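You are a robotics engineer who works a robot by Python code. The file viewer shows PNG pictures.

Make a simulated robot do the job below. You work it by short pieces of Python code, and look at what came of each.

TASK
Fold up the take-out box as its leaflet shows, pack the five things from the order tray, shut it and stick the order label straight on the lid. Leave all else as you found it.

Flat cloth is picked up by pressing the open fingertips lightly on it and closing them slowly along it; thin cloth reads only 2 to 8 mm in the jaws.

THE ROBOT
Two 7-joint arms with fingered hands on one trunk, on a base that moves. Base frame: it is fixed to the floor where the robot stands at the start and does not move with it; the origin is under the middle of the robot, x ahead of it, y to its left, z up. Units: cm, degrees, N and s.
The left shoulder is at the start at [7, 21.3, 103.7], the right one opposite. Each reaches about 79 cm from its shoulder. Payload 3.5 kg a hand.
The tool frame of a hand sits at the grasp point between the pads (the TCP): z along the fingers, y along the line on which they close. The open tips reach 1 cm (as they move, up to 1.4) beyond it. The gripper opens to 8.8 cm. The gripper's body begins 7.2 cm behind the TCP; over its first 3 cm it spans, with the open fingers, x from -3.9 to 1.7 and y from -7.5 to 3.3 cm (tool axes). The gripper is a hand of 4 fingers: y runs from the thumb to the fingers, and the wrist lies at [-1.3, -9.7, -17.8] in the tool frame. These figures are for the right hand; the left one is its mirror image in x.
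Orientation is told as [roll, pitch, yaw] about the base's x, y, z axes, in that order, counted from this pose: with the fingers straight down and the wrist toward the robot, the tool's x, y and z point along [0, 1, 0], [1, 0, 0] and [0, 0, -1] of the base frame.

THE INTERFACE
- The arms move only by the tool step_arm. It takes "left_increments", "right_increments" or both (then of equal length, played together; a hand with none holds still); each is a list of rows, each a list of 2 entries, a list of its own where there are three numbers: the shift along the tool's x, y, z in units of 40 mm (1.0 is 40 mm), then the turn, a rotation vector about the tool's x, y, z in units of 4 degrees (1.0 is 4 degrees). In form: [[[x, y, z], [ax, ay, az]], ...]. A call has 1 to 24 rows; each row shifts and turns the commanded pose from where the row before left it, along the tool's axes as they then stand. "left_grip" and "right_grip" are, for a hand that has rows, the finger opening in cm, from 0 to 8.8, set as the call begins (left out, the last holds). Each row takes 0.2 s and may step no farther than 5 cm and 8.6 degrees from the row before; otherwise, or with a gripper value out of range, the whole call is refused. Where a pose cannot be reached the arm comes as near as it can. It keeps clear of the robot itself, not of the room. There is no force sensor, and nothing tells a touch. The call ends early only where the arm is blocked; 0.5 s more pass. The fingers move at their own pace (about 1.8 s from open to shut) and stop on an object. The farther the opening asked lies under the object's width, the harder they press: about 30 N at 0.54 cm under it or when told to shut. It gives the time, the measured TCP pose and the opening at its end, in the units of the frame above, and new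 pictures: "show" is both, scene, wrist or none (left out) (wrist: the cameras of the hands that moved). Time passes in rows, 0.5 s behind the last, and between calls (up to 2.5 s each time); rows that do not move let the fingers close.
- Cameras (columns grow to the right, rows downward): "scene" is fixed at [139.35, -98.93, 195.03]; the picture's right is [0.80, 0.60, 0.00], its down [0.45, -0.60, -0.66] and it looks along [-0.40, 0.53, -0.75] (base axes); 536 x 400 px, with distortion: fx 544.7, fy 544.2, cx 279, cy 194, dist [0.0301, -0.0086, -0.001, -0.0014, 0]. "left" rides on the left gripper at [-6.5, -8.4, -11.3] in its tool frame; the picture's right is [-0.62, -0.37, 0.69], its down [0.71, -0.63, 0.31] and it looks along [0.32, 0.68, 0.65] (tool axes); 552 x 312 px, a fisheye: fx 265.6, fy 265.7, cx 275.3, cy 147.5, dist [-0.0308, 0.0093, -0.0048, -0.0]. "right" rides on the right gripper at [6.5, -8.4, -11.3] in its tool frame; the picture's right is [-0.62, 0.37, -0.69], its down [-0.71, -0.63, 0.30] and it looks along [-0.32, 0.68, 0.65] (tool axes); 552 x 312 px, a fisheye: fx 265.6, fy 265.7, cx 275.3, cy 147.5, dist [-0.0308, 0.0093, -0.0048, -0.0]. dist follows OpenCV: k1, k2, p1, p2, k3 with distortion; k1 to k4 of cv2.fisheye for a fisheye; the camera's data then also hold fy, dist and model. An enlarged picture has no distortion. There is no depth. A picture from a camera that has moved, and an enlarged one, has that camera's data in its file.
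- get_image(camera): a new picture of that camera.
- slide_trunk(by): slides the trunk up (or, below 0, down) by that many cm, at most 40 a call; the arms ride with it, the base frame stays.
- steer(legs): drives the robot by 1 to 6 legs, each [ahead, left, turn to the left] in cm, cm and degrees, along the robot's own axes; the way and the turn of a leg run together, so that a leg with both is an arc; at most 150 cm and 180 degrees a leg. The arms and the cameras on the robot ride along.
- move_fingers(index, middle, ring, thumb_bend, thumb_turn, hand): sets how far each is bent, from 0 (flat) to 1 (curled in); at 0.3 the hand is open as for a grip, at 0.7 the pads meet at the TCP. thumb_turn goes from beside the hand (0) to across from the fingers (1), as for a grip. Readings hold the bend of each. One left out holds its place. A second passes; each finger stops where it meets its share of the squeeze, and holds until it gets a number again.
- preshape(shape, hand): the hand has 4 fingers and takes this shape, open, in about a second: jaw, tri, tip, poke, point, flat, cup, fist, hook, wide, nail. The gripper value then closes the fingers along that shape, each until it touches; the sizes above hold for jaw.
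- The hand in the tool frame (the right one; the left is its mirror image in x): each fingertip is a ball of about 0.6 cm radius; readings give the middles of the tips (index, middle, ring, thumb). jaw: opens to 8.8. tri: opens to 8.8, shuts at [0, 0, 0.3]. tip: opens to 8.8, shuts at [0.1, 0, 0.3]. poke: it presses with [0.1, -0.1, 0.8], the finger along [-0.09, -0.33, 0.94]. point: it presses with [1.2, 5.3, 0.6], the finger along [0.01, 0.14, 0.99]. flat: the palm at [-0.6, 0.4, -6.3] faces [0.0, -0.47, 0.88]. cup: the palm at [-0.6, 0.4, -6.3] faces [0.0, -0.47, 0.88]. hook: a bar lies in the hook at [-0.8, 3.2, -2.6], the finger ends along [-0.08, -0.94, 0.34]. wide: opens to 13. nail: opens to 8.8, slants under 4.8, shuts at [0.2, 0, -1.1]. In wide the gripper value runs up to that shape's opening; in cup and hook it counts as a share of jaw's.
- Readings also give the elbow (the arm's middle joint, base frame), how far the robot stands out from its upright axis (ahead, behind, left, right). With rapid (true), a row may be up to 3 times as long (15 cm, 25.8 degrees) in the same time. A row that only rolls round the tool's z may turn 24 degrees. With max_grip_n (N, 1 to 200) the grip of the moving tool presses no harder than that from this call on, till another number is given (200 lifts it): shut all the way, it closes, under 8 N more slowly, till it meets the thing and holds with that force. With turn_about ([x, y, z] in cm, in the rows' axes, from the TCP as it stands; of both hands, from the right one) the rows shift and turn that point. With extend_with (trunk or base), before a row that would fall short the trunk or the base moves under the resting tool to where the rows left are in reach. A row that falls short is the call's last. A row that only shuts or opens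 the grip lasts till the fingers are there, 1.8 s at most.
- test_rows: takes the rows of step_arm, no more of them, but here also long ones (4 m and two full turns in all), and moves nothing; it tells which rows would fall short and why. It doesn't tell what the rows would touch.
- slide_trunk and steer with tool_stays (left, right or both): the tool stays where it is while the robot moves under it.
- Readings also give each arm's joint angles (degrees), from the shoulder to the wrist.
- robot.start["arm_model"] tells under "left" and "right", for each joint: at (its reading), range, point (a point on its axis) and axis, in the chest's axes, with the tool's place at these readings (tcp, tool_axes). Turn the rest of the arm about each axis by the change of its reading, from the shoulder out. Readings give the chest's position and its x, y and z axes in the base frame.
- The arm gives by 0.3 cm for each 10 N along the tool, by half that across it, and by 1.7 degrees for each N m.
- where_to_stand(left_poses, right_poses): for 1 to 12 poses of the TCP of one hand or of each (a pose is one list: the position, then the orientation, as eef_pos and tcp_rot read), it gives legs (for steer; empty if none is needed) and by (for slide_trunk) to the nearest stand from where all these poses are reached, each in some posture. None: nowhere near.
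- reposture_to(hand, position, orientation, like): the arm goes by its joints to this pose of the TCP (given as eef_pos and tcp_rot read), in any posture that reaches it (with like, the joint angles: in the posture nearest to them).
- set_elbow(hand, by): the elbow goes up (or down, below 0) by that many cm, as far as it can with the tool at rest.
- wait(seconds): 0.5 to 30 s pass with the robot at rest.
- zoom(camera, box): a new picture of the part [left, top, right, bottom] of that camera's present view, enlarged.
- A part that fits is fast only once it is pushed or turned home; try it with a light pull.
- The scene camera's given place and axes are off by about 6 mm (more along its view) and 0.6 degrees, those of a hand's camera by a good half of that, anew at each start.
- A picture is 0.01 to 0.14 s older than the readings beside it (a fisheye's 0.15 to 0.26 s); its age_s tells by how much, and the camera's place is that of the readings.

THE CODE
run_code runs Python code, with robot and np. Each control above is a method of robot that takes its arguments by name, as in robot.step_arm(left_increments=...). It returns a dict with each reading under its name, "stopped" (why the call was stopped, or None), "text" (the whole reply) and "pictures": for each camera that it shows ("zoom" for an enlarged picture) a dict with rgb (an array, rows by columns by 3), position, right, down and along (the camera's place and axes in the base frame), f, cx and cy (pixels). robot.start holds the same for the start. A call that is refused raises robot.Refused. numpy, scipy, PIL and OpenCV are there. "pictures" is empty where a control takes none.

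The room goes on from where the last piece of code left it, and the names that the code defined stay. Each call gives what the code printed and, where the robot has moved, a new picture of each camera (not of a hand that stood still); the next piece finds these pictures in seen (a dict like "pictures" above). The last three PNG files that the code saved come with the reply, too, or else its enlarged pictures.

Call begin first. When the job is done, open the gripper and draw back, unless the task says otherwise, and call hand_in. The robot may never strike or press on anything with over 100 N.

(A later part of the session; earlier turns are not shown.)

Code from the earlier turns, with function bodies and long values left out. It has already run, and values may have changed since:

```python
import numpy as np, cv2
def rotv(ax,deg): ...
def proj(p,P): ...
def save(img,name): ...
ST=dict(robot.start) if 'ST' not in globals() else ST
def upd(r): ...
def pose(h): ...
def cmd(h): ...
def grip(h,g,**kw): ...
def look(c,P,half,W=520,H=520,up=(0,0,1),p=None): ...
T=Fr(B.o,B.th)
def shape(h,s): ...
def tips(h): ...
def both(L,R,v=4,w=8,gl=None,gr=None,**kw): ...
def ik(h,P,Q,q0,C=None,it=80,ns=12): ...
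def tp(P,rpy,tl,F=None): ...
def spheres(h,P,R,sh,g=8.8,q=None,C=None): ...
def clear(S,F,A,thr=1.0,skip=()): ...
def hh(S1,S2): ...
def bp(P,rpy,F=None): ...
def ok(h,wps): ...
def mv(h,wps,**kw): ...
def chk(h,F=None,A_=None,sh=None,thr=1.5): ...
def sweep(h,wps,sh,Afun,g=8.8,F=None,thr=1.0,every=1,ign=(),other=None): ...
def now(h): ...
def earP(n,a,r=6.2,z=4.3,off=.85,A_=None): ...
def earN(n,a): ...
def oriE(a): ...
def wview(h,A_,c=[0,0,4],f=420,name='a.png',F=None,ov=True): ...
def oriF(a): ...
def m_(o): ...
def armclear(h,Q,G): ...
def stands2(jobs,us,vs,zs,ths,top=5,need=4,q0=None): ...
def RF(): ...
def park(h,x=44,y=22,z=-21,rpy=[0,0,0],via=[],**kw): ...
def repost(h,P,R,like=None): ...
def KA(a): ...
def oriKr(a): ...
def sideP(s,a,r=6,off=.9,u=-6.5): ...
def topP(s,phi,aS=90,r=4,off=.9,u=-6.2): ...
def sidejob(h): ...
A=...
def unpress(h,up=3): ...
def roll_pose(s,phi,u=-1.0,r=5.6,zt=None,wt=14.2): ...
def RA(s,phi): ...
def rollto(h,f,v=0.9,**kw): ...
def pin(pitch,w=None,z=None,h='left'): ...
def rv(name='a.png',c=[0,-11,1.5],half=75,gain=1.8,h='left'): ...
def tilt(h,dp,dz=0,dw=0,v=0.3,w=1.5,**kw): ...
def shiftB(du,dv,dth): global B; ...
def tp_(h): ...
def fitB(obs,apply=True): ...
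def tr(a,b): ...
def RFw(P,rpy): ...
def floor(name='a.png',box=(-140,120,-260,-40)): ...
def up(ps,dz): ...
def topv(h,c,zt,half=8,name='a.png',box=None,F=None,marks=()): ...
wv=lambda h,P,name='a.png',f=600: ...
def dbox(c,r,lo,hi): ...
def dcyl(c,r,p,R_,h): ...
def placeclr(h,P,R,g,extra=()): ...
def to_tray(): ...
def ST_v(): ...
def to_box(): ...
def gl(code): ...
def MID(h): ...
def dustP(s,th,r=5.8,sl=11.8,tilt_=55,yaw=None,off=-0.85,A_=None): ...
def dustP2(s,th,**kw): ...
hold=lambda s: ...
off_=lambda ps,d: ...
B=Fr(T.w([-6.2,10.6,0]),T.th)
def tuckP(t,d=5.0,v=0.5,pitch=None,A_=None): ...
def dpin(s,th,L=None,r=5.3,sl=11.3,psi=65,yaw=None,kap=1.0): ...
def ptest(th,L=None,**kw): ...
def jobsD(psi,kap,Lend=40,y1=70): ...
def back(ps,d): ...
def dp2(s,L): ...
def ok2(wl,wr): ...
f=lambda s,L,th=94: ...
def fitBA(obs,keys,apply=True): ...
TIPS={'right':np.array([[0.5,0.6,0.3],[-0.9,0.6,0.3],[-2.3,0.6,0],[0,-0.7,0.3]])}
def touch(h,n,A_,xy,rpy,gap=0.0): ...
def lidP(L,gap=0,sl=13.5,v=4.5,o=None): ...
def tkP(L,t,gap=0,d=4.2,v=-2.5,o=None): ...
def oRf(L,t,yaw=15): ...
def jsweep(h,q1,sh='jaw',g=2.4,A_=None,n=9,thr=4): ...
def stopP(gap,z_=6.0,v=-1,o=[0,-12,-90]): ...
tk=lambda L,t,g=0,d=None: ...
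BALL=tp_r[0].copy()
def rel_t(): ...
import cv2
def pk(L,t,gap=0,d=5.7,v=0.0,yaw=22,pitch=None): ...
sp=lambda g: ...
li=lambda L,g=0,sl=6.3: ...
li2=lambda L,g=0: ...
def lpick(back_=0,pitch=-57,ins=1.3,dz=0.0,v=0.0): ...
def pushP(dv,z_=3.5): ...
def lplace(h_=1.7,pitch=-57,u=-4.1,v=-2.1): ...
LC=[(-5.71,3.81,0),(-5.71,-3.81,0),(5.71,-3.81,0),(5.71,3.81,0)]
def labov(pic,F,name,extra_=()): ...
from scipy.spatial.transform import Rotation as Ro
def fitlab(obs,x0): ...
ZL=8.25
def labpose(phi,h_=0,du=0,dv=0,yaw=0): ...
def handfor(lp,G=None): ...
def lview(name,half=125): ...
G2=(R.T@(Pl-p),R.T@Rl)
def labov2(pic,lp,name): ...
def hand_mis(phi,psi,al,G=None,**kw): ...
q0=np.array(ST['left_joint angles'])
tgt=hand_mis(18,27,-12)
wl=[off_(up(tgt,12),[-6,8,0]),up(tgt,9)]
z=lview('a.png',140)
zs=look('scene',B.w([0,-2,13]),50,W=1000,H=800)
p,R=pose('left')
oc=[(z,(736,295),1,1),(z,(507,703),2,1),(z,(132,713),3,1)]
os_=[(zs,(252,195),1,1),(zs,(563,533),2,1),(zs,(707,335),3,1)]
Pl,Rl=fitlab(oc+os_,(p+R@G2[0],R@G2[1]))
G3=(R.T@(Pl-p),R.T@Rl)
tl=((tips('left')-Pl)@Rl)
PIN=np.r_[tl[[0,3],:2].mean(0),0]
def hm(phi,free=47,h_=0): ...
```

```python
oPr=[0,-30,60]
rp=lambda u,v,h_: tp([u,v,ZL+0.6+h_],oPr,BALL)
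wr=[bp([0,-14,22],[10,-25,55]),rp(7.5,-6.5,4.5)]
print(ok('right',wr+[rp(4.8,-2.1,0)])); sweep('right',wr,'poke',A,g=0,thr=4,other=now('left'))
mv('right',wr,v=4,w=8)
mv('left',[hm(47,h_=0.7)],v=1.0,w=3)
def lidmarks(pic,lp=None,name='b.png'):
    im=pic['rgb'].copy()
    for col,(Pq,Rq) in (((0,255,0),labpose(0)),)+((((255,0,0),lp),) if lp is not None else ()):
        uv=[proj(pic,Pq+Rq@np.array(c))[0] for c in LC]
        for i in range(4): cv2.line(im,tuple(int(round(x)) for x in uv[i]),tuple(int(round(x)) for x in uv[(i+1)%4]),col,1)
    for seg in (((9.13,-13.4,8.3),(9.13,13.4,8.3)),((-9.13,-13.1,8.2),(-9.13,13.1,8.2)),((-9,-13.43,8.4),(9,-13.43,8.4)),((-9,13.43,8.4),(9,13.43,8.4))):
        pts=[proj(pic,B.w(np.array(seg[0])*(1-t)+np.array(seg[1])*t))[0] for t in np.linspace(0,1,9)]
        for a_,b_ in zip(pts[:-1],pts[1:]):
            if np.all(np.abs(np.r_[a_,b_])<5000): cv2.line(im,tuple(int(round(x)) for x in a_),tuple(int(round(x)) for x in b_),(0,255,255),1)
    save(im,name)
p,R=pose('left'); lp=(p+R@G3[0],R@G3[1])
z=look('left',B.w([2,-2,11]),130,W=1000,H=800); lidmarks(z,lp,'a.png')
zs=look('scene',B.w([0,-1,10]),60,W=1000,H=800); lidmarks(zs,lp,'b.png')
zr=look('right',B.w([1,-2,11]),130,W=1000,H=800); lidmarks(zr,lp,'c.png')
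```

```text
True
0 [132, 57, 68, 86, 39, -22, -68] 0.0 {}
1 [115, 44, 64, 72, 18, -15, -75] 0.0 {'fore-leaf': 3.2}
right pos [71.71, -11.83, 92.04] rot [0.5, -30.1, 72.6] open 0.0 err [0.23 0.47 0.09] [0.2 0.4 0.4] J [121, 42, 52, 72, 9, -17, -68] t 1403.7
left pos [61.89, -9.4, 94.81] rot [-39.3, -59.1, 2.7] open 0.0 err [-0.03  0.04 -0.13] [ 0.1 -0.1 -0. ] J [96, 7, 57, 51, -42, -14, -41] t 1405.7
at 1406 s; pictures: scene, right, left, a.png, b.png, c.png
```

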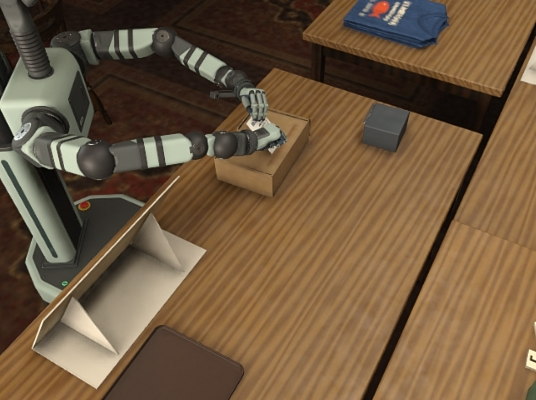

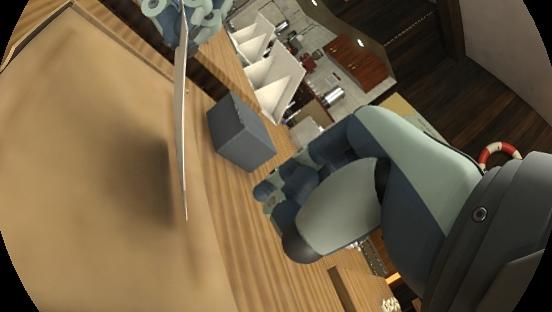

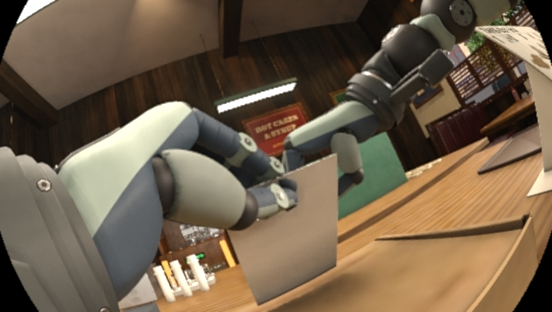

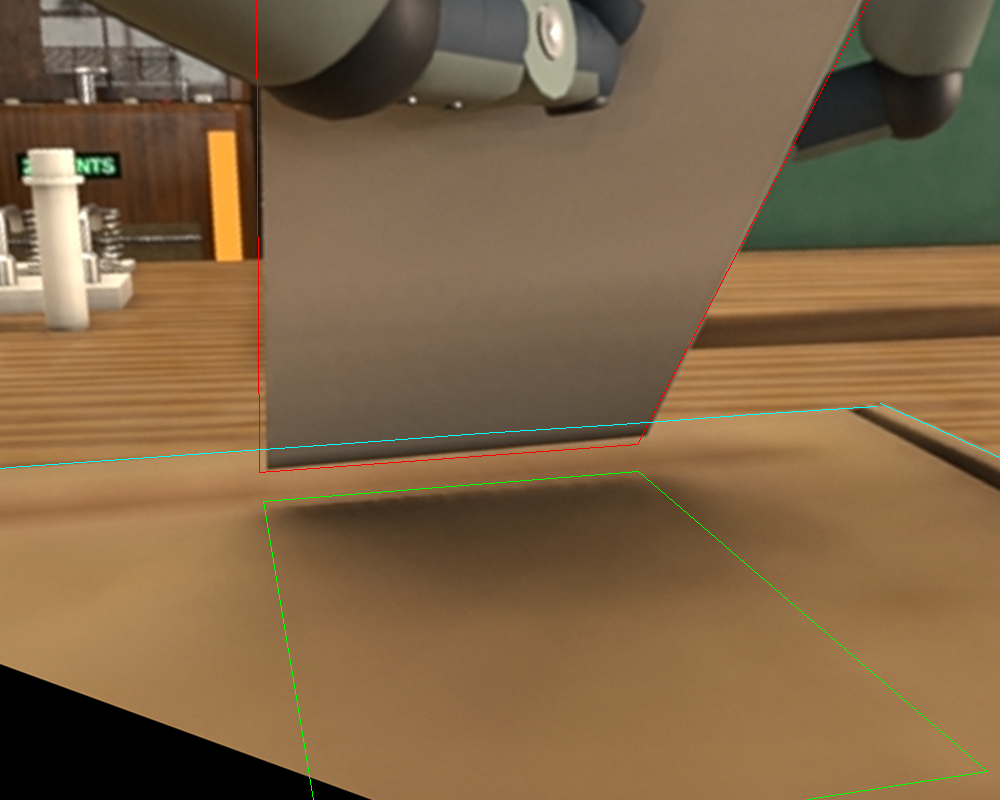

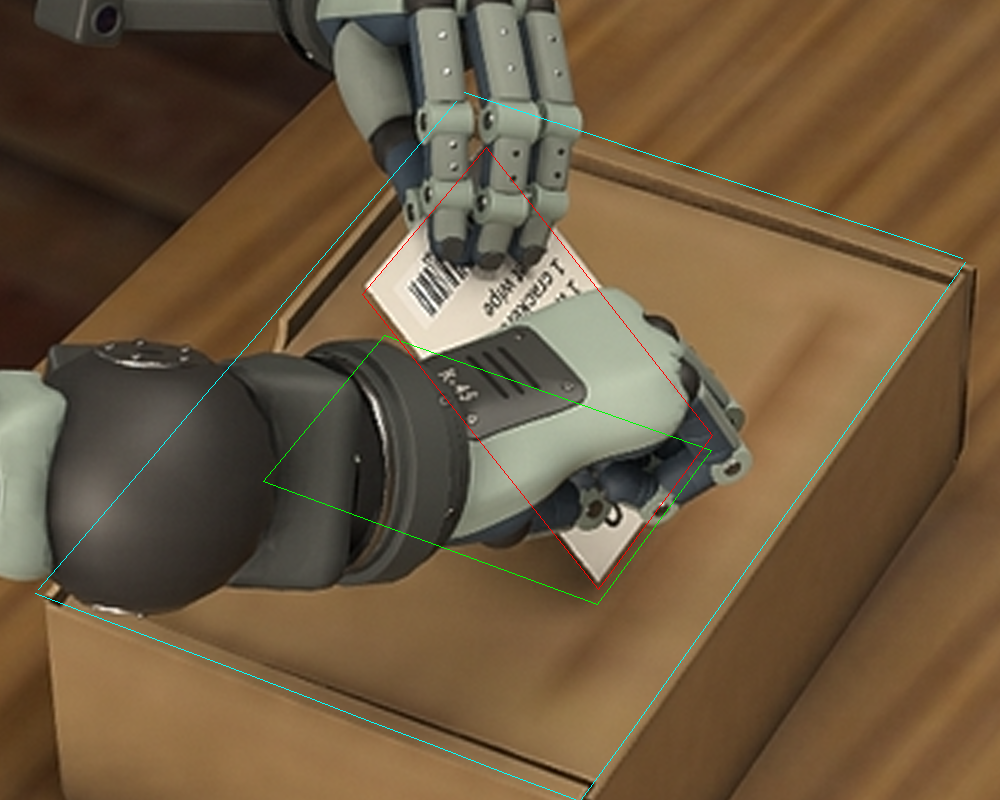

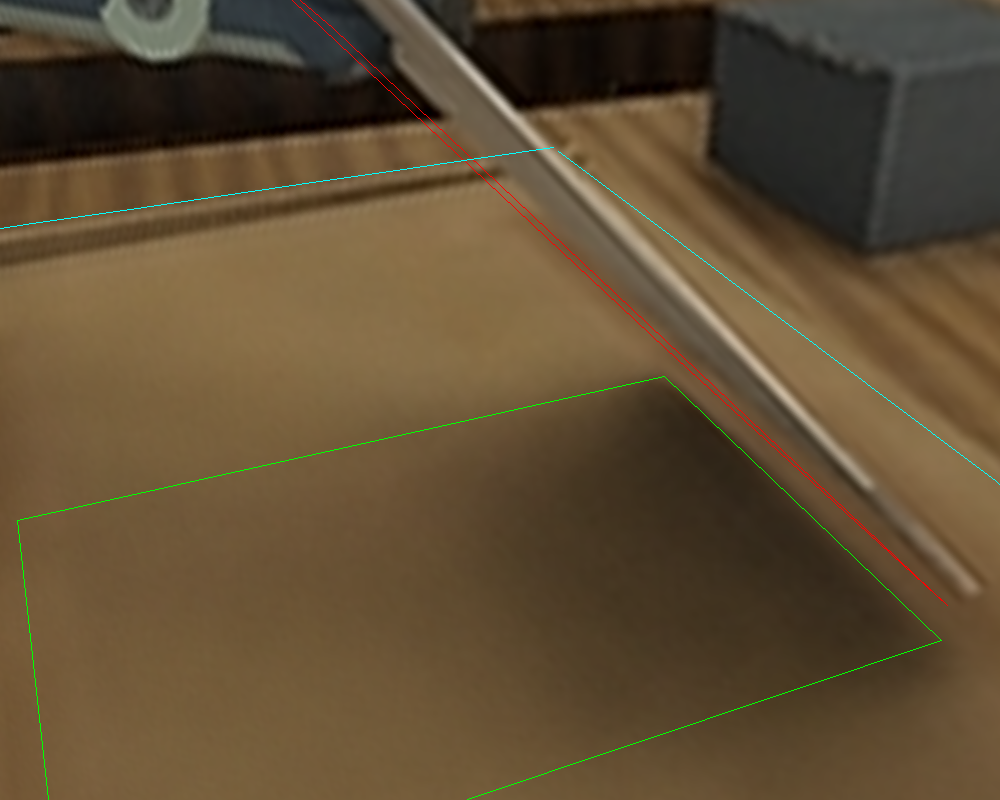

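```python
print(chk('right',sh='poke',thr=6),T.l(ST['right_elbow']).round())
w=[hm(47,h_=0.05)]+[hm(f) for f in (42,36,30,25,21)]
mv('left',w,v=0.5,w=3)
lp=labpose(21)
z=look('left',B.w([1,-2,10]),130,W=1000,H=800); lidmarks(z,lp,'a.png')
zs=look('scene',B.w([0,-1,10]),60,W=1000,H=800); lidmarks(zs,lp,'b.png')
zr=look('right',B.w([0,-2,10]),130,W=1000,H=800); lidmarks(zr,lp,'c.png')
p,R=pose('left'); print(((tips('left')-p)@R).round(2).tolist(),chk('left',thr=2))
```

```text
{'tip-K': 4.8, 'thumb-L': 5.8, 'fing-L': 5.9, 'tip-L': 4.6, 'fore-leaf': 3.8} [-23. -41.  28.]
left pos [59.27, -9.96, 90.6] rot [-39.2, -59.4, 2.7] open 0.0 err [-0.12  0.04  0.2 ] [ 0.1 -0.4  0.1] J [95, 12, 54, 62, -46, -10, -48] t 1409.0
[[-0.46, 0.08, 0.12], [0.9, 0.27, 0.33], [2.32, 0.19, 0.12], [-0.02, -0.49, 0.31]] {'palm-F': 1.9, 'flange-F': 1.5}
at 1409 s; pictures: scene, left, a.png, b.png, c.png
```

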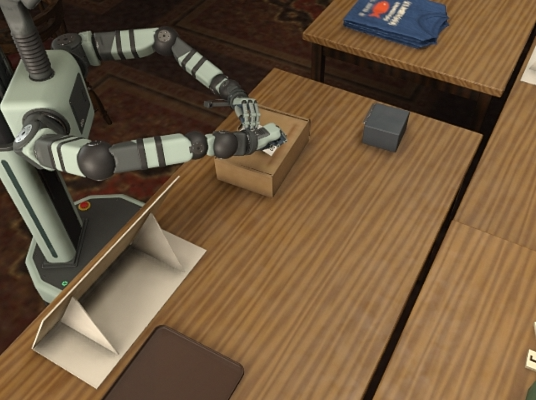

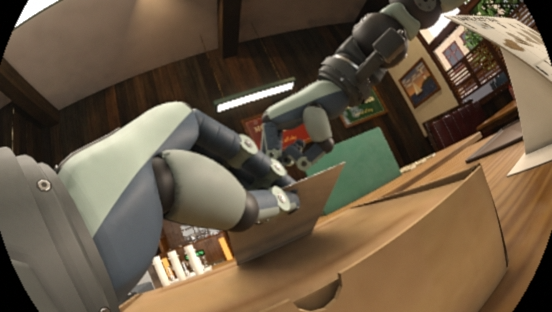

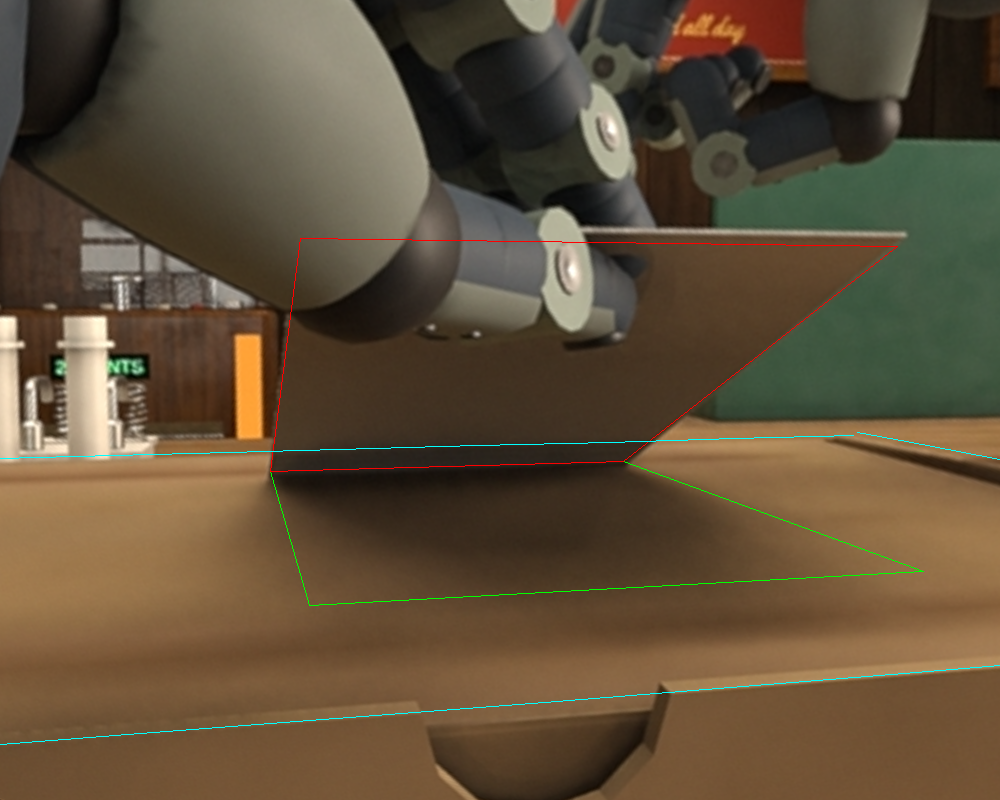

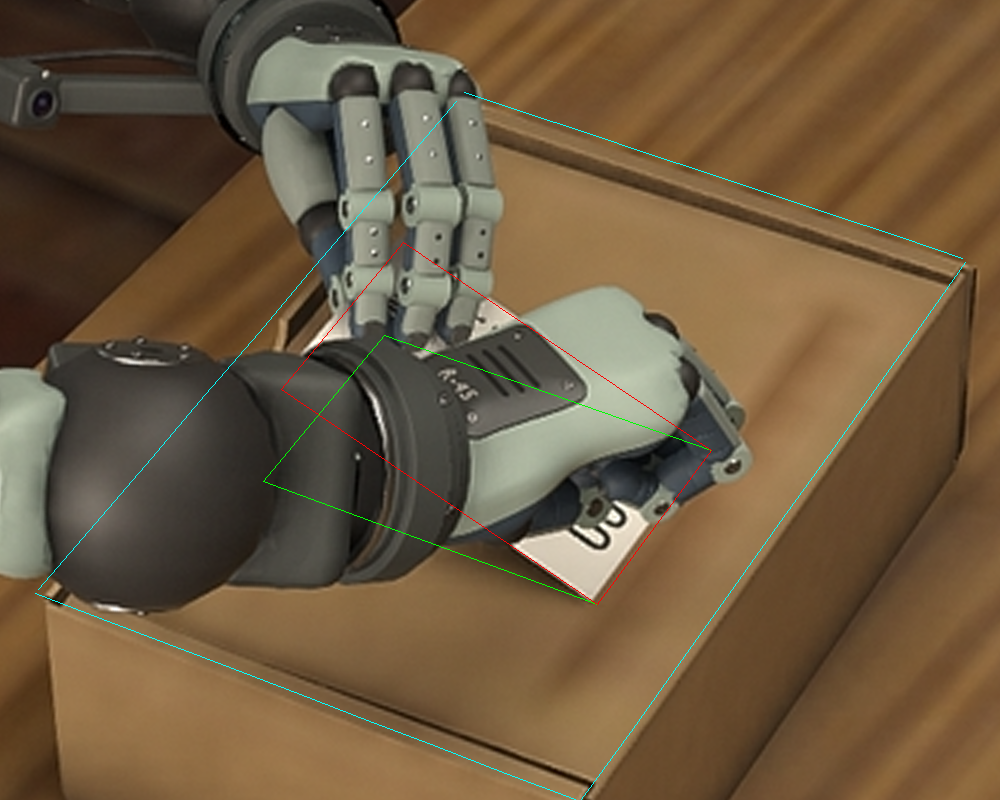

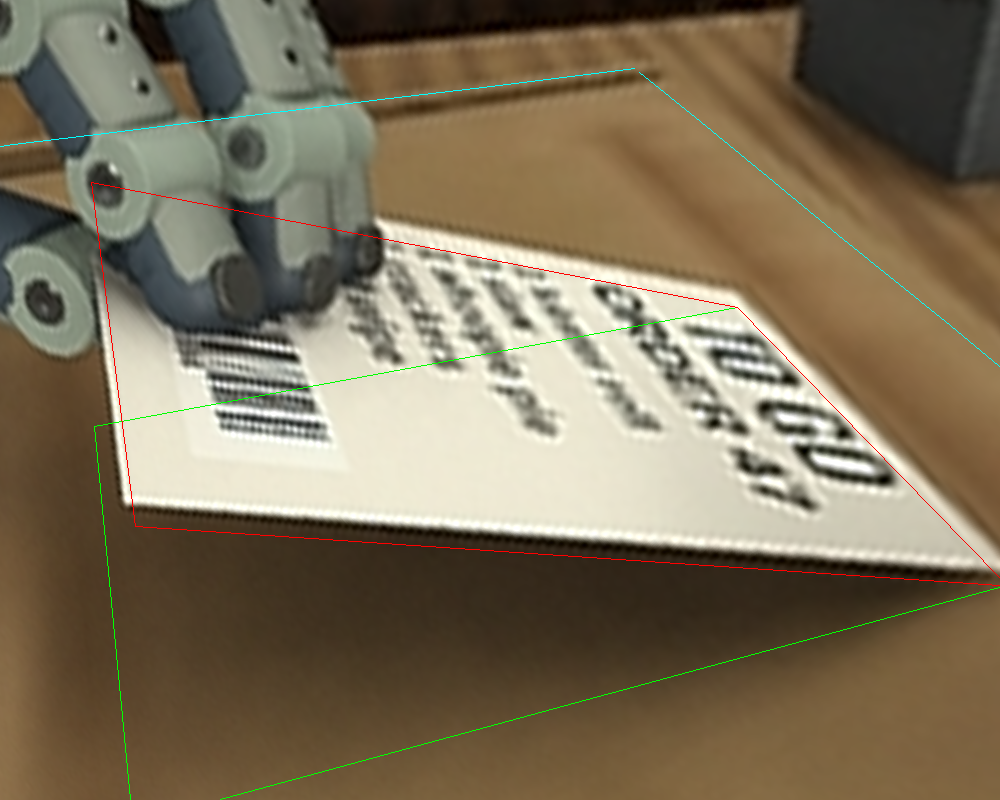

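```python
w=[rp(5.2,-2.3,2.6),rp(4.9,-2.3,1.0)]
sweep('right',w+[rp(4.87,-2.3,0)],'poke',A,g=0,thr=3.5,other=now('left'))
mv('right',w,v=1.0,w=3)
print(B.l(tips('right')[0]).round(2),chk('right',sh='poke',thr=4))
e_=B.l(tips('right')[0])-np.array([4.9,-2.3,ZL+1.6])
mv('right',[rp(4.87-e_[0],-2.1-e_[1],0.3-e_[2])],v=0.25)
print(B.l(tips('right')[0]).round(2))
z=look('left',B.w([1,-2,10]),130,W=1000,H=800); lidmarks(z,lp,'a.png')
zr=look('right',B.w([1,-2,9.5]),130,W=1000,H=800); lidmarks(zr,lp,'c.png')
```

```text
0 [119, 39, 54, 76, 10, -9, -66] 0.0 {'tip-L': 2.7}
1 [117, 40, 54, 78, 9, -7, -67] 0.0 {'thumb-L': 2.2, 'ttip-L': 3.2, 'fing-L': 2.3, 'tip-L': 1.1}
2 [116, 40, 54, 78, 8, -7, -68] 0.0 {'tip-K': 3.5, 'thumb-L': 1.2, 'ttip-L': 2.2, 'fing-L': 1.3, 'tip-L': 0.1}
right pos [67.92, -8.4, 88.41] rot [0.5, -30.1, 72.6] open 0.0 err [-0.11  0.36 -0.04] [0.2 0.4 0.4] J [118, 39, 52, 78, 7, -8, -65] t 1411.0
[ 4.87 -1.96  9.96] {'tip-K': 3.7, 'thumb-L': 2.2, 'ttip-L': 3.1, 'fing-L': 2.3, 'tip-L': 1.0}
right pos [67.89, -8.63, 87.62] rot [0.5, -30.1, 72.5] open 0.0 err [-0.17  0.26 -0.02] [0.2 0.4 0.3] J [118, 40, 51, 79, 6, -7, -66] t 1412.2
[ 4.91 -1.98  9.13]
at 1412 s; pictures: scene, right, a.png, c.png
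```

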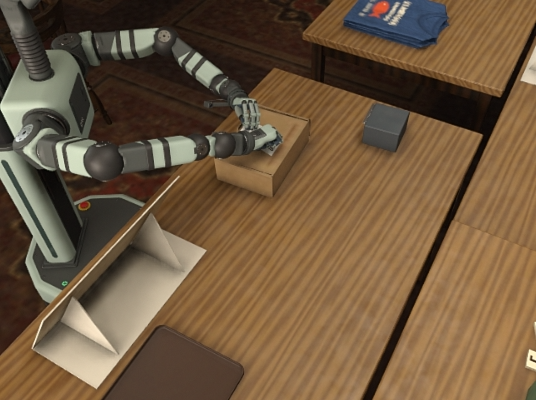

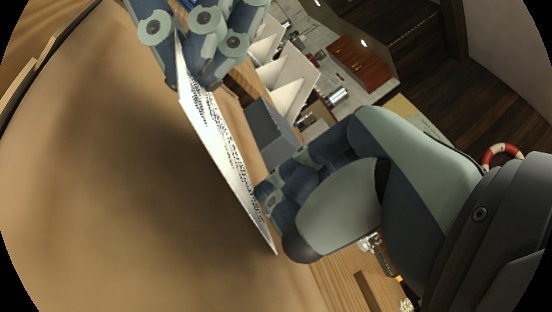

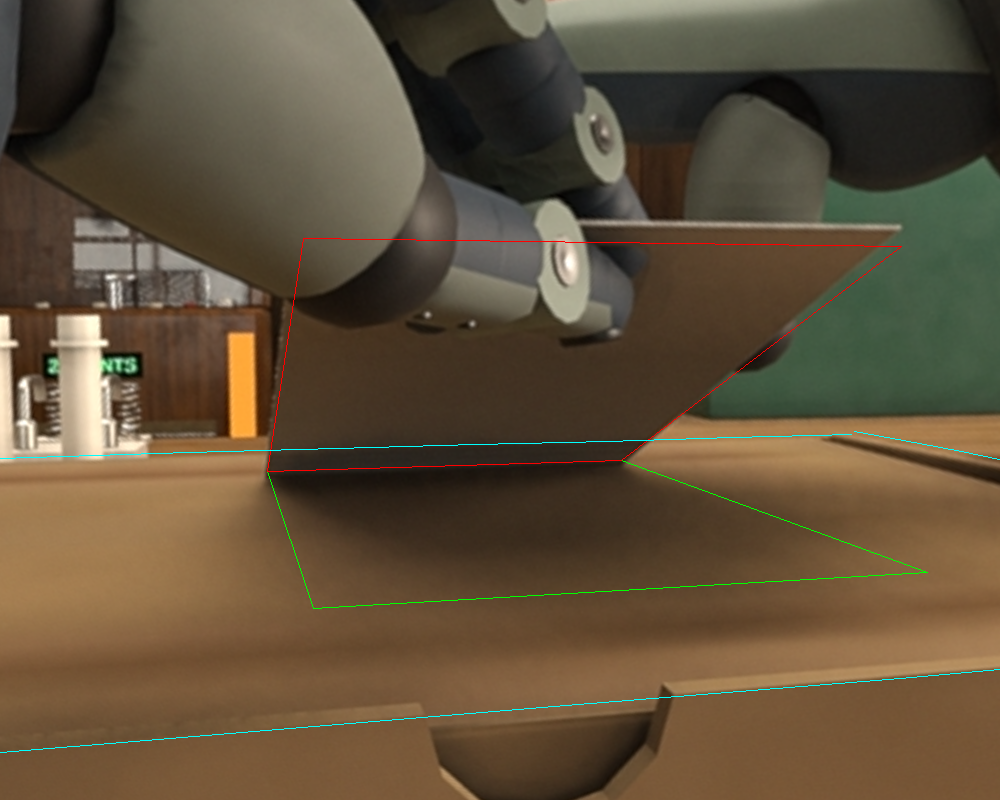

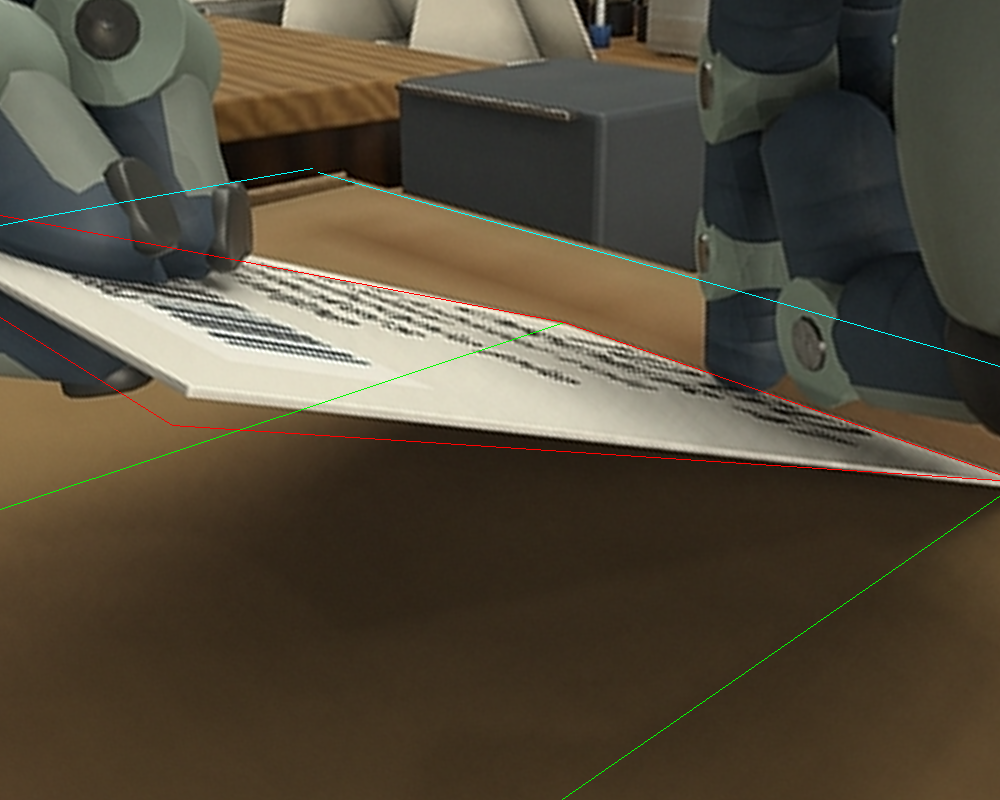

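```python
p,R=cmd('right')
both([hm(17.5)],[(p+[0,0,-0.15],R)],v=0.25,w=2)
grip('left',1.2)
print(chk('left',thr=2),B.l(tips('right')[0]).round(2))
lp=labpose(15)
z=look('left',B.w([1,-2,10]),130,W=1000,H=800); lidmarks(z,lp,'a.png')
zr=look('right',B.w([-0.5,-2,9.5]),150,W=1000,H=800); lidmarks(zr,lp,'c.png')
```

```text
left pos [59.07, -9.91, 90.07] rot [-39.2, -59.4, 2.6] open 0.0 err [-0.12  0.14  0.26] [ 0.1 -0.4 -0. ] J [95, 12, 54, 62, -46, -10, -48] t 1413.1
right pos [68.04, -8.61, 87.41] rot [0.3, -30.2, 72.5] open 0.0 err [-0.02  0.28 -0.08] [0.3 0.2 0.2] J [118, 39, 51, 79, 6, -7, -66] t 1413.1
left pos [59.09, -10.01, 89.82] rot [-39.3, -59.2, 2.7] open 1.18 err [-0.1   0.04  0.01] [ 0.1 -0.2 -0. ] J [95, 12, 54, 62, -46, -10, -48] t 1414.6
{'palm-F': 1.2, 'thumb-F': 2.0, 'flange-F': 1.1, 'palm-L': 1.6, 'thumb-L': 1.6, 'ttip-L': 1.6, 'flange-L': 1.7, 'palm-T': 1.6, 'thumb-T': 2.0, 'flange-T': 1.7} [ 4.89 -2.21  8.87]
at 1415 s; pictures: scene, left, a.png, c.png
```

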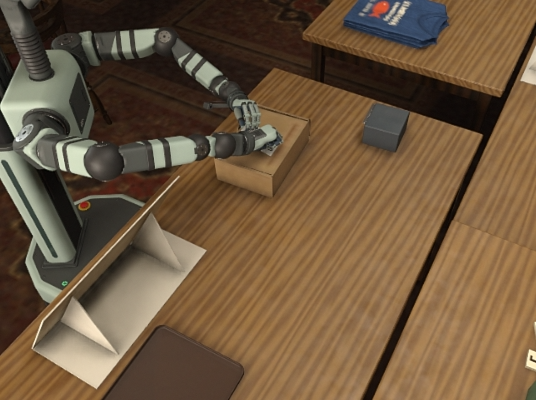

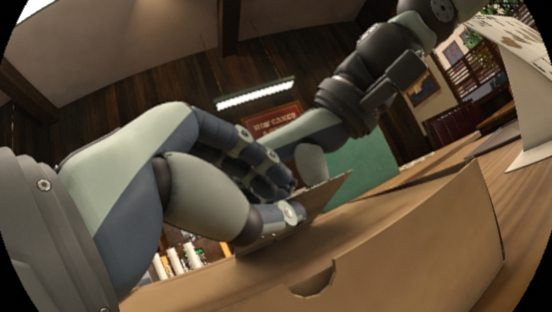

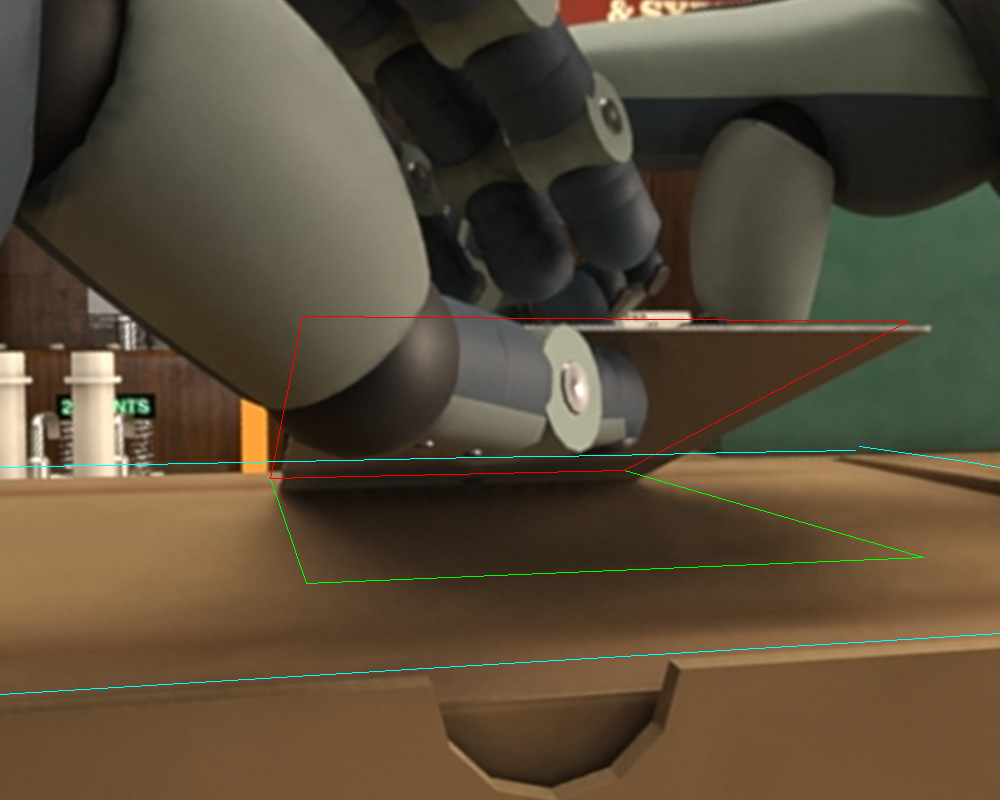

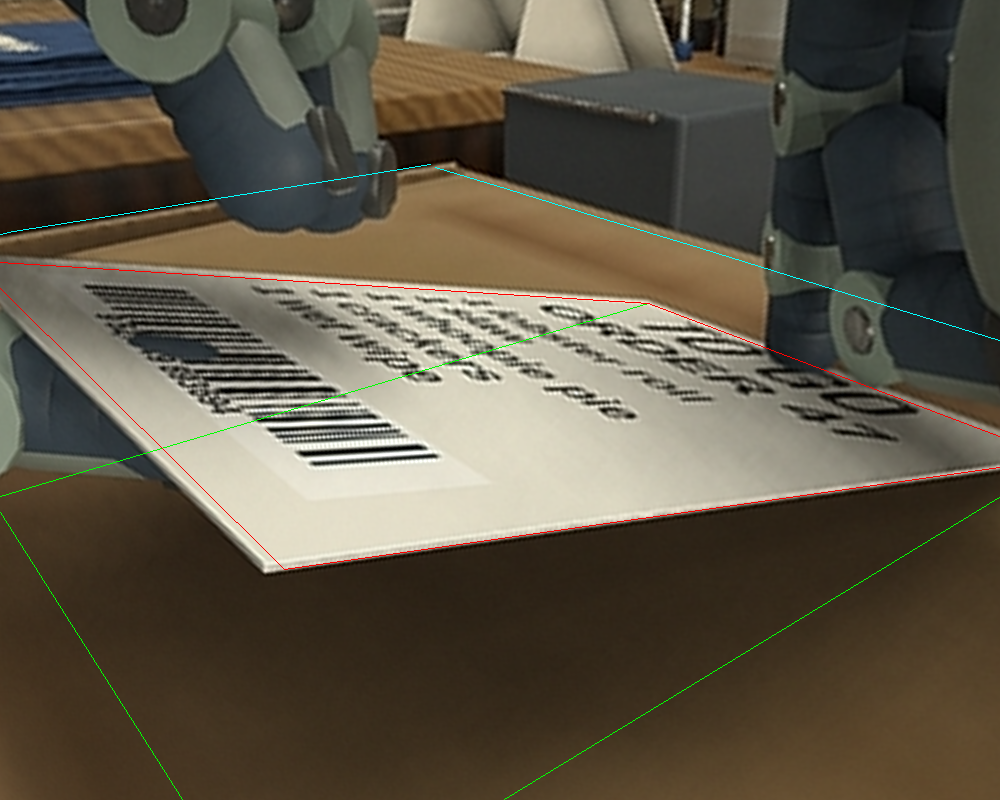

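```python
p,R=cmd('left')
w=[(p+B.R@[-1.2,0,-0.1],R),(p+B.R@[-2.6,0,-0.1],R),(p+B.R@[-4,0,0.6],R)]
sweep('left',w,'jaw',A,g=1.2,thr=1.5)
mv('left',w,v=0.4)
z=look('left',B.w([0,-2,9]),130,W=1000,H=800); lidmarks(z,None,'a.png')
zr=look('right',B.w([-0.5,-2,8.5]),150,W=1000,H=800); lidmarks(zr,None,'c.png')
```

```text
0 [94, 15, 57, 66, -43, -10, -52] 0.0 {'palm-F': 1.5, 'thumb-F': 1.5}
1 [94, 18, 59, 72, -41, -9, -56] 0.0 {'thumb-F': 1.4}
2 [95, 22, 61, 78, -39, -8, -59] 0.0 {}
left pos [55.23, -10.94, 90.61] rot [-39.3, -59.2, 2.7] open 1.19 err [-0.05 -0.03  0.2 ] [ 0.1 -0.2 -0. ] J [100, 19, 50, 78, -47, -4, -53] t 1417.6
at 1418 s; pictures: scene, left, a.png, c.png
```

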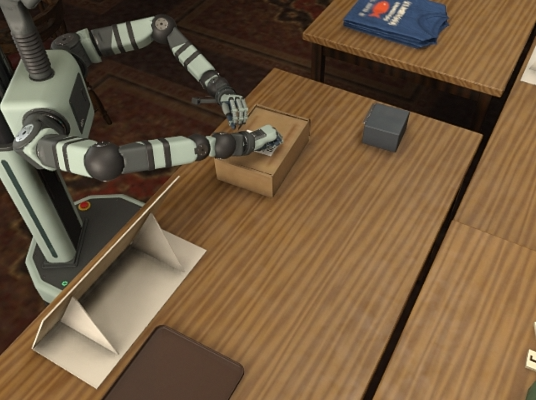

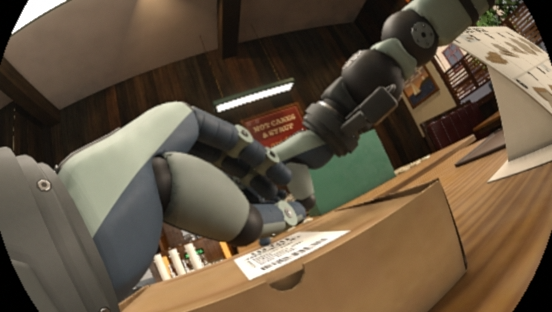

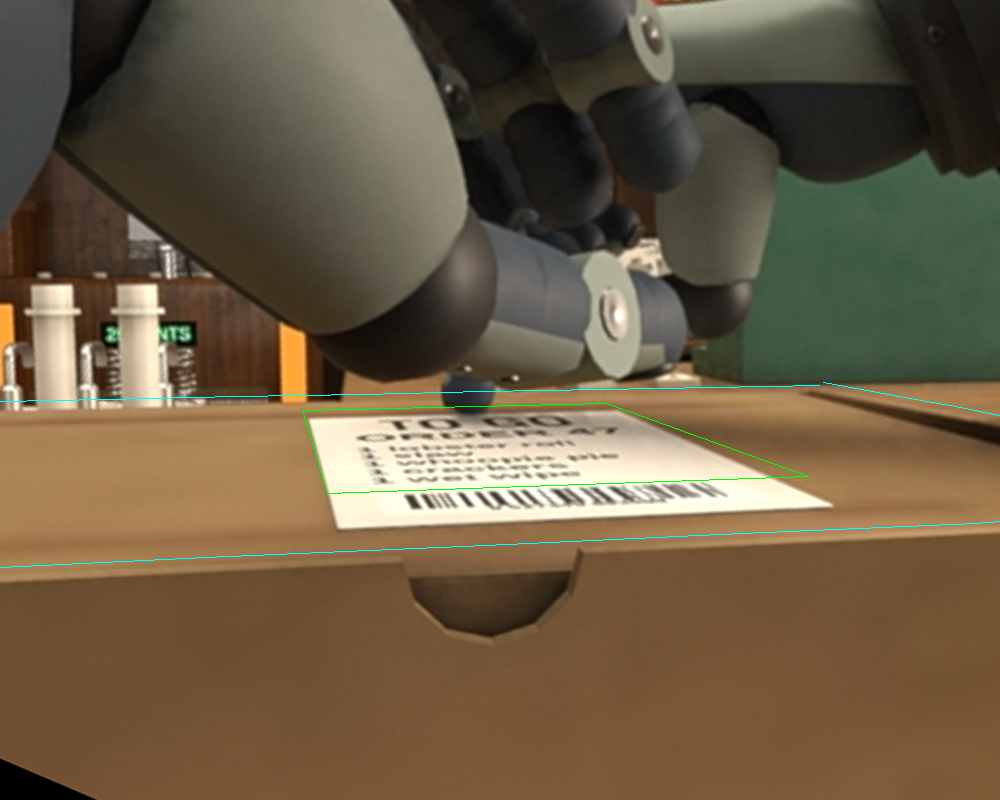

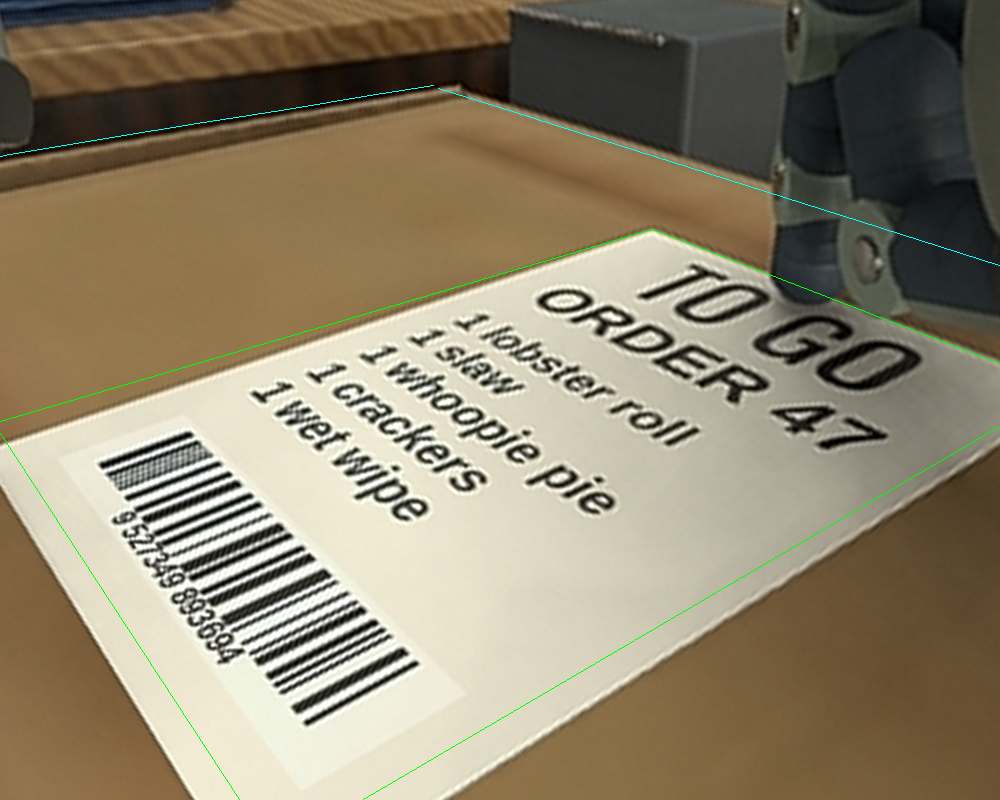

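```python
p,R=cmd('right'); mv('right',[(p+[0,0,1.5],R)],v=0.4); mv('right',[(p+B.R@[1,-4,9],R)],v=2)
p,R=cmd('left')
wl=[(p+B.R@[-1,2,8],R),bp([-5,9,23],[-5,-10,-35])]
print(ok('left',wl)); sweep('left',wl,'jaw',A,g=1.2,thr=3,other=now('right'))
mv('left',wl,v=2.5,w=6)
tv=topv('left',[0,0],8.15,half=15,name='a.png',F=B,marks=[(5.86,1.71),(5.86,-5.91),(-5.56,1.71),(-5.56,-5.91)])
```

```text
right pos [67.93, -8.74, 88.88] rot [0.5, -30.1, 72.5] open 0.0 err [-0.13  0.15 -0.11] [0.2 0.4 0.3] J [120, 39, 51, 79, 7, -8, -65] t 1418.8
right pos [69.87, -12.41, 96.46] rot [0.5, -30.1, 72.5] open 0.0 err [-0.03  0.17 -0.03] [0.2 0.4 0.3] J [129, 41, 50, 75, 13, -18, -64] t 1420.3
left hand would fall short: row 2 (row 2: the arm is stretched; short by 1.1 cm and 6.0 degrees; the last pose is in reach with the trunk moved by 5.0 cm; with extend_with the robot looks for a place from which the rows are in reach)
False
0 [105, 26, 61, 82, -35, -9, -52] 0.0 {}
1 [113, -9, 43, 4, 0, -79, -46] 1.6 {}
left hand would fall short: row 2 (row 2: the arm is stretched; short by 1.1 cm and 6.0 degrees; the last pose is in reach with the trunk moved by 5.0 cm; with extend_with the robot looks for a place from which the rows are in reach)
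Traceback (most recent call last):
  File "code327", line 5, in <module>
    mv('left',wl,v=2.5,w=6)
    ~~^^^^^^^^^^^^^^^^^^^^^
  File "code48", line 9, in mv
    if not ok(h,wps): raise RuntimeError('not in reach; nothing moved')
                      ^^^^^^^^^^^^^^^^^^^^^^^^^^^^^^^^^^^^^^^^^^^^^^^^^
RuntimeError: not in reach; nothing moved
at 1420 s; pictures: scene, right
```

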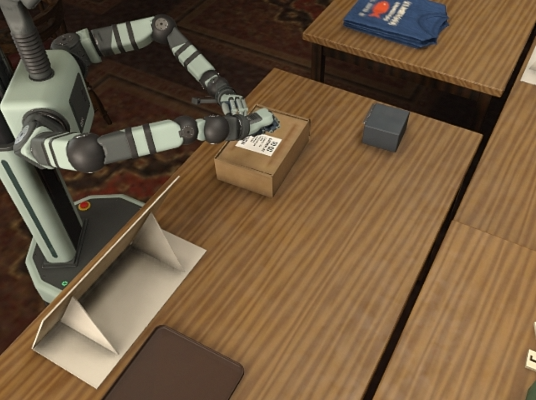

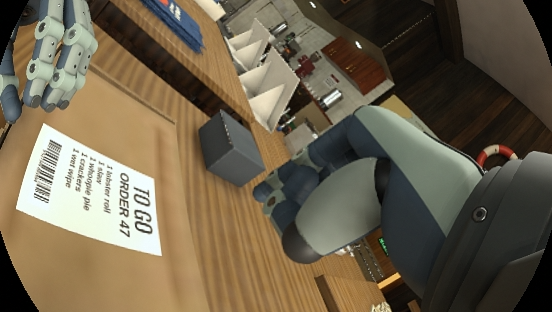

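```python
p,R=cmd('left')
wl=[(p+B.R@[-1,2,8],R),(p+B.R@[-10,12,14],R)]
mv('left',wl,v=2.5,w=6)
wr=[bp([-2,-13,25],[5,-5,50])]
sweep('right',wr,'poke',A,g=0,thr=4); mv('right',wr,v=2.5,w=6)
tv=topv('right',[0,0],8.15,half=15,name='a.png',F=B,marks=[(5.86,1.71),(5.86,-5.91),(-5.56,1.71),(-5.56,-5.91)])
```

```text
left pos [42.87, -1.45, 104.29] rot [-39.5, -59.0, 2.7] open 1.19 err [-0.06 -0.1  -0.12] [-0.  -0.  -0.2] J [124, 44, 46, 94, -41, -17, -43] t 1423.4
0 [148, 32, 46, 71, 48, -39, -58] 0.0 {}
right pos [63.33, -20.33, 103.39] rot [5.2, -4.9, 62.3] open 0.0 err [-0.08  0.18  0.06] [ 0.   0.2 -0.1] J [150, 32, 42, 73, 43, -40, -54] t 1425.0
at 1425 s; pictures: scene, right, left, a.png
```

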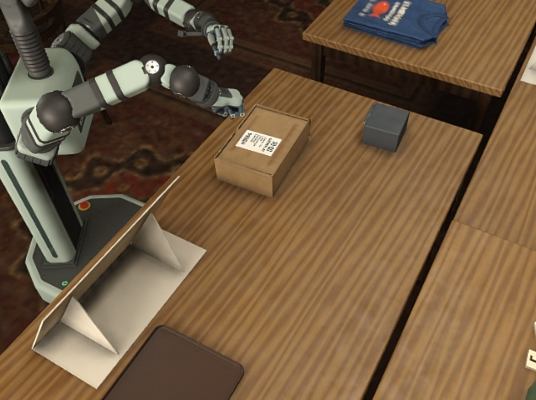

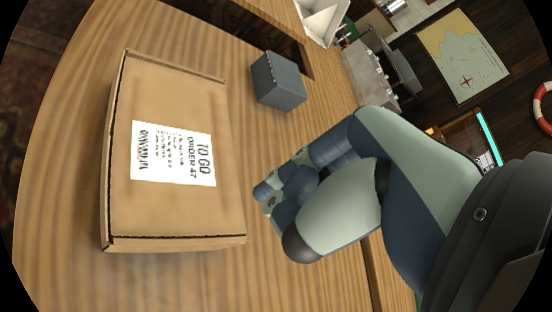

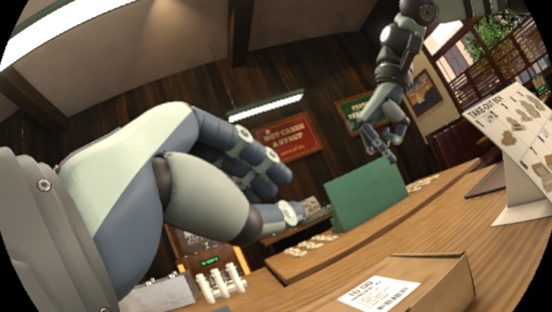

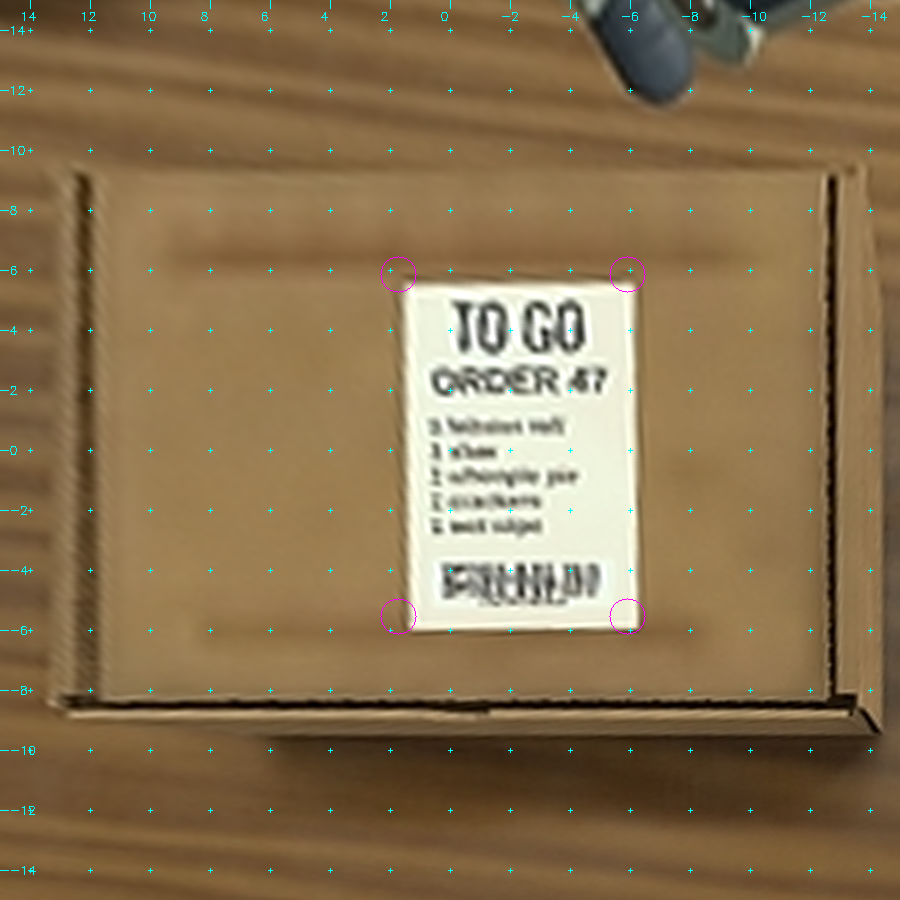

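```python
shape('right','jaw'); grip('right',0.6); upd(robot.wait(seconds=0.8))
p,R=pose('right'); TIPS['right']=((tips('right')-p)@R); print(TIPS['right'].round(2).tolist())
oQ=[0,-12,45]
def lidz(u): return 8.3+(u-9)*0.021
def prs(u,v,h_):
    R=B.rot(oQ); c=TIPS['right']@R.T; m=c[:3].mean(0); low=c[:,2].min()-m[2]
    return (B.w([u,v,lidz(u)+0.68+h_-low])-m,R)
w=[prs(-0.2,-2.2,5),prs(-0.2,-2.2,0.8)]
print(ok('right',w+[prs(4,-0.4,0),prs(4,-4,0),prs(-4.4,-4,0)])); sweep('right',w+[prs(4,-4,0)],'jaw',A,g=0.6,thr=3.5)
mv('right',w,v=2,w=5)
for h_ in (0.0,-0.3,-0.55):
    mv('right',[prs(-0.2,-2.2,h_)],v=0.2)
    p,R=pose('right'); print([B.l(t).round(2).tolist() for t in tips('right')],(((tips('right')-p)@R)-TIPS['right']).round(2).tolist())
upd(robot.wait(seconds=1.5))
zs=look('scene',B.w([0,-1,8]),60,W=1000,H=800); save(zs['rgb'],'b.png')
```

```text
right pos [63.37, -20.32, 103.4] rot [5.2, -4.9, 62.3] open 0.55 err [-0.04  0.19  0.07] [ 0.   0.2 -0.1] J [150, 32, 42, 73, 43, -40, -54] t 1428.5
[[0.45, 0.96, 0.42], [-0.89, 0.9, 0.29], [-2.27, 0.97, -0.06], [-0.01, -0.85, 0.17]]
True
0 [133, 27, 52, 84, 39, -7, -43] 0.0 {}
1 [129, 29, 53, 87, 37, -1, -44] 0.0 {'ttip-L': 0.8, 'tip-L': 1.0, 'thumb-L': 2.1, 'fing-L': 2.3}
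2 [125, 30, 52, 79, 34, -5, -50] 0.0 {'thumb-L': 1.3, 'ttip-L': -0.0, 'fing-L': 1.5, 'tip-L': 0.2, 'fing-K': 3.4, 'tip-K': 3.5}
right pos [61.38, -9.64, 88.27] rot [0.2, -12.2, 57.6] open 0.57 err [-0.18  0.26  0.01] [0.3 0.1 0.2] J [132, 27, 46, 89, 32, -2, -40] t 1431.9
right pos [61.49, -9.77, 87.5] rot [0.3, -12.4, 57.6] open 0.61 err [-0.07  0.13  0.04] [0.5 0.  0.2] J [131, 27, 46, 89, 31, -1, -40] t 1432.9
[[-1.16, -1.05, 8.97], [-0.27, -2.06, 9.08], [0.69, -3.04, 9.29], [-2.03, -2.75, 8.77]] [[-0.0, -0.0, 0.0], [-0.0, 0.0, 0.0], [0.01, -0.04, 0.13], [-0.12, -0.01, 0.05]]
right pos [61.52, -9.82, 87.51] rot [0.3, -12.5, 57.6] open 0.47 err [-0.04  0.08  0.35] [ 0.6 -0.   0.2] J [131, 27, 46, 89, 31, -1, -40] t 1433.7
[[-1.14, -1.11, 8.98], [-0.25, -2.11, 9.09], [0.71, -3.09, 9.3], [-2.07, -2.64, 8.82]] [[0.0, -0.0, -0.0], [-0.0, 0.0, -0.0], [0.01, -0.04, 0.13], [0.04, 0.07, 0.03]]
right pos [61.54, -9.81, 87.48] rot [0.3, -12.5, 57.6] open 0.62 err [-0.02  0.09  0.57] [ 0.6 -0.   0.2] J [131, 27, 46, 89, 31, -1, -40] t 1434.6
[[-1.12, -1.1, 8.95], [-0.23, -2.11, 9.06], [0.73, -3.09, 9.27], [-2.12, -2.73, 8.81]] [[0.0, -0.0, -0.0], [-0.0, 0.0, -0.0], [0.01, -0.04, 0.13], [0.02, -0.04, -0.02]]
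at 1436 s; pictures: scene, right, b.png
```

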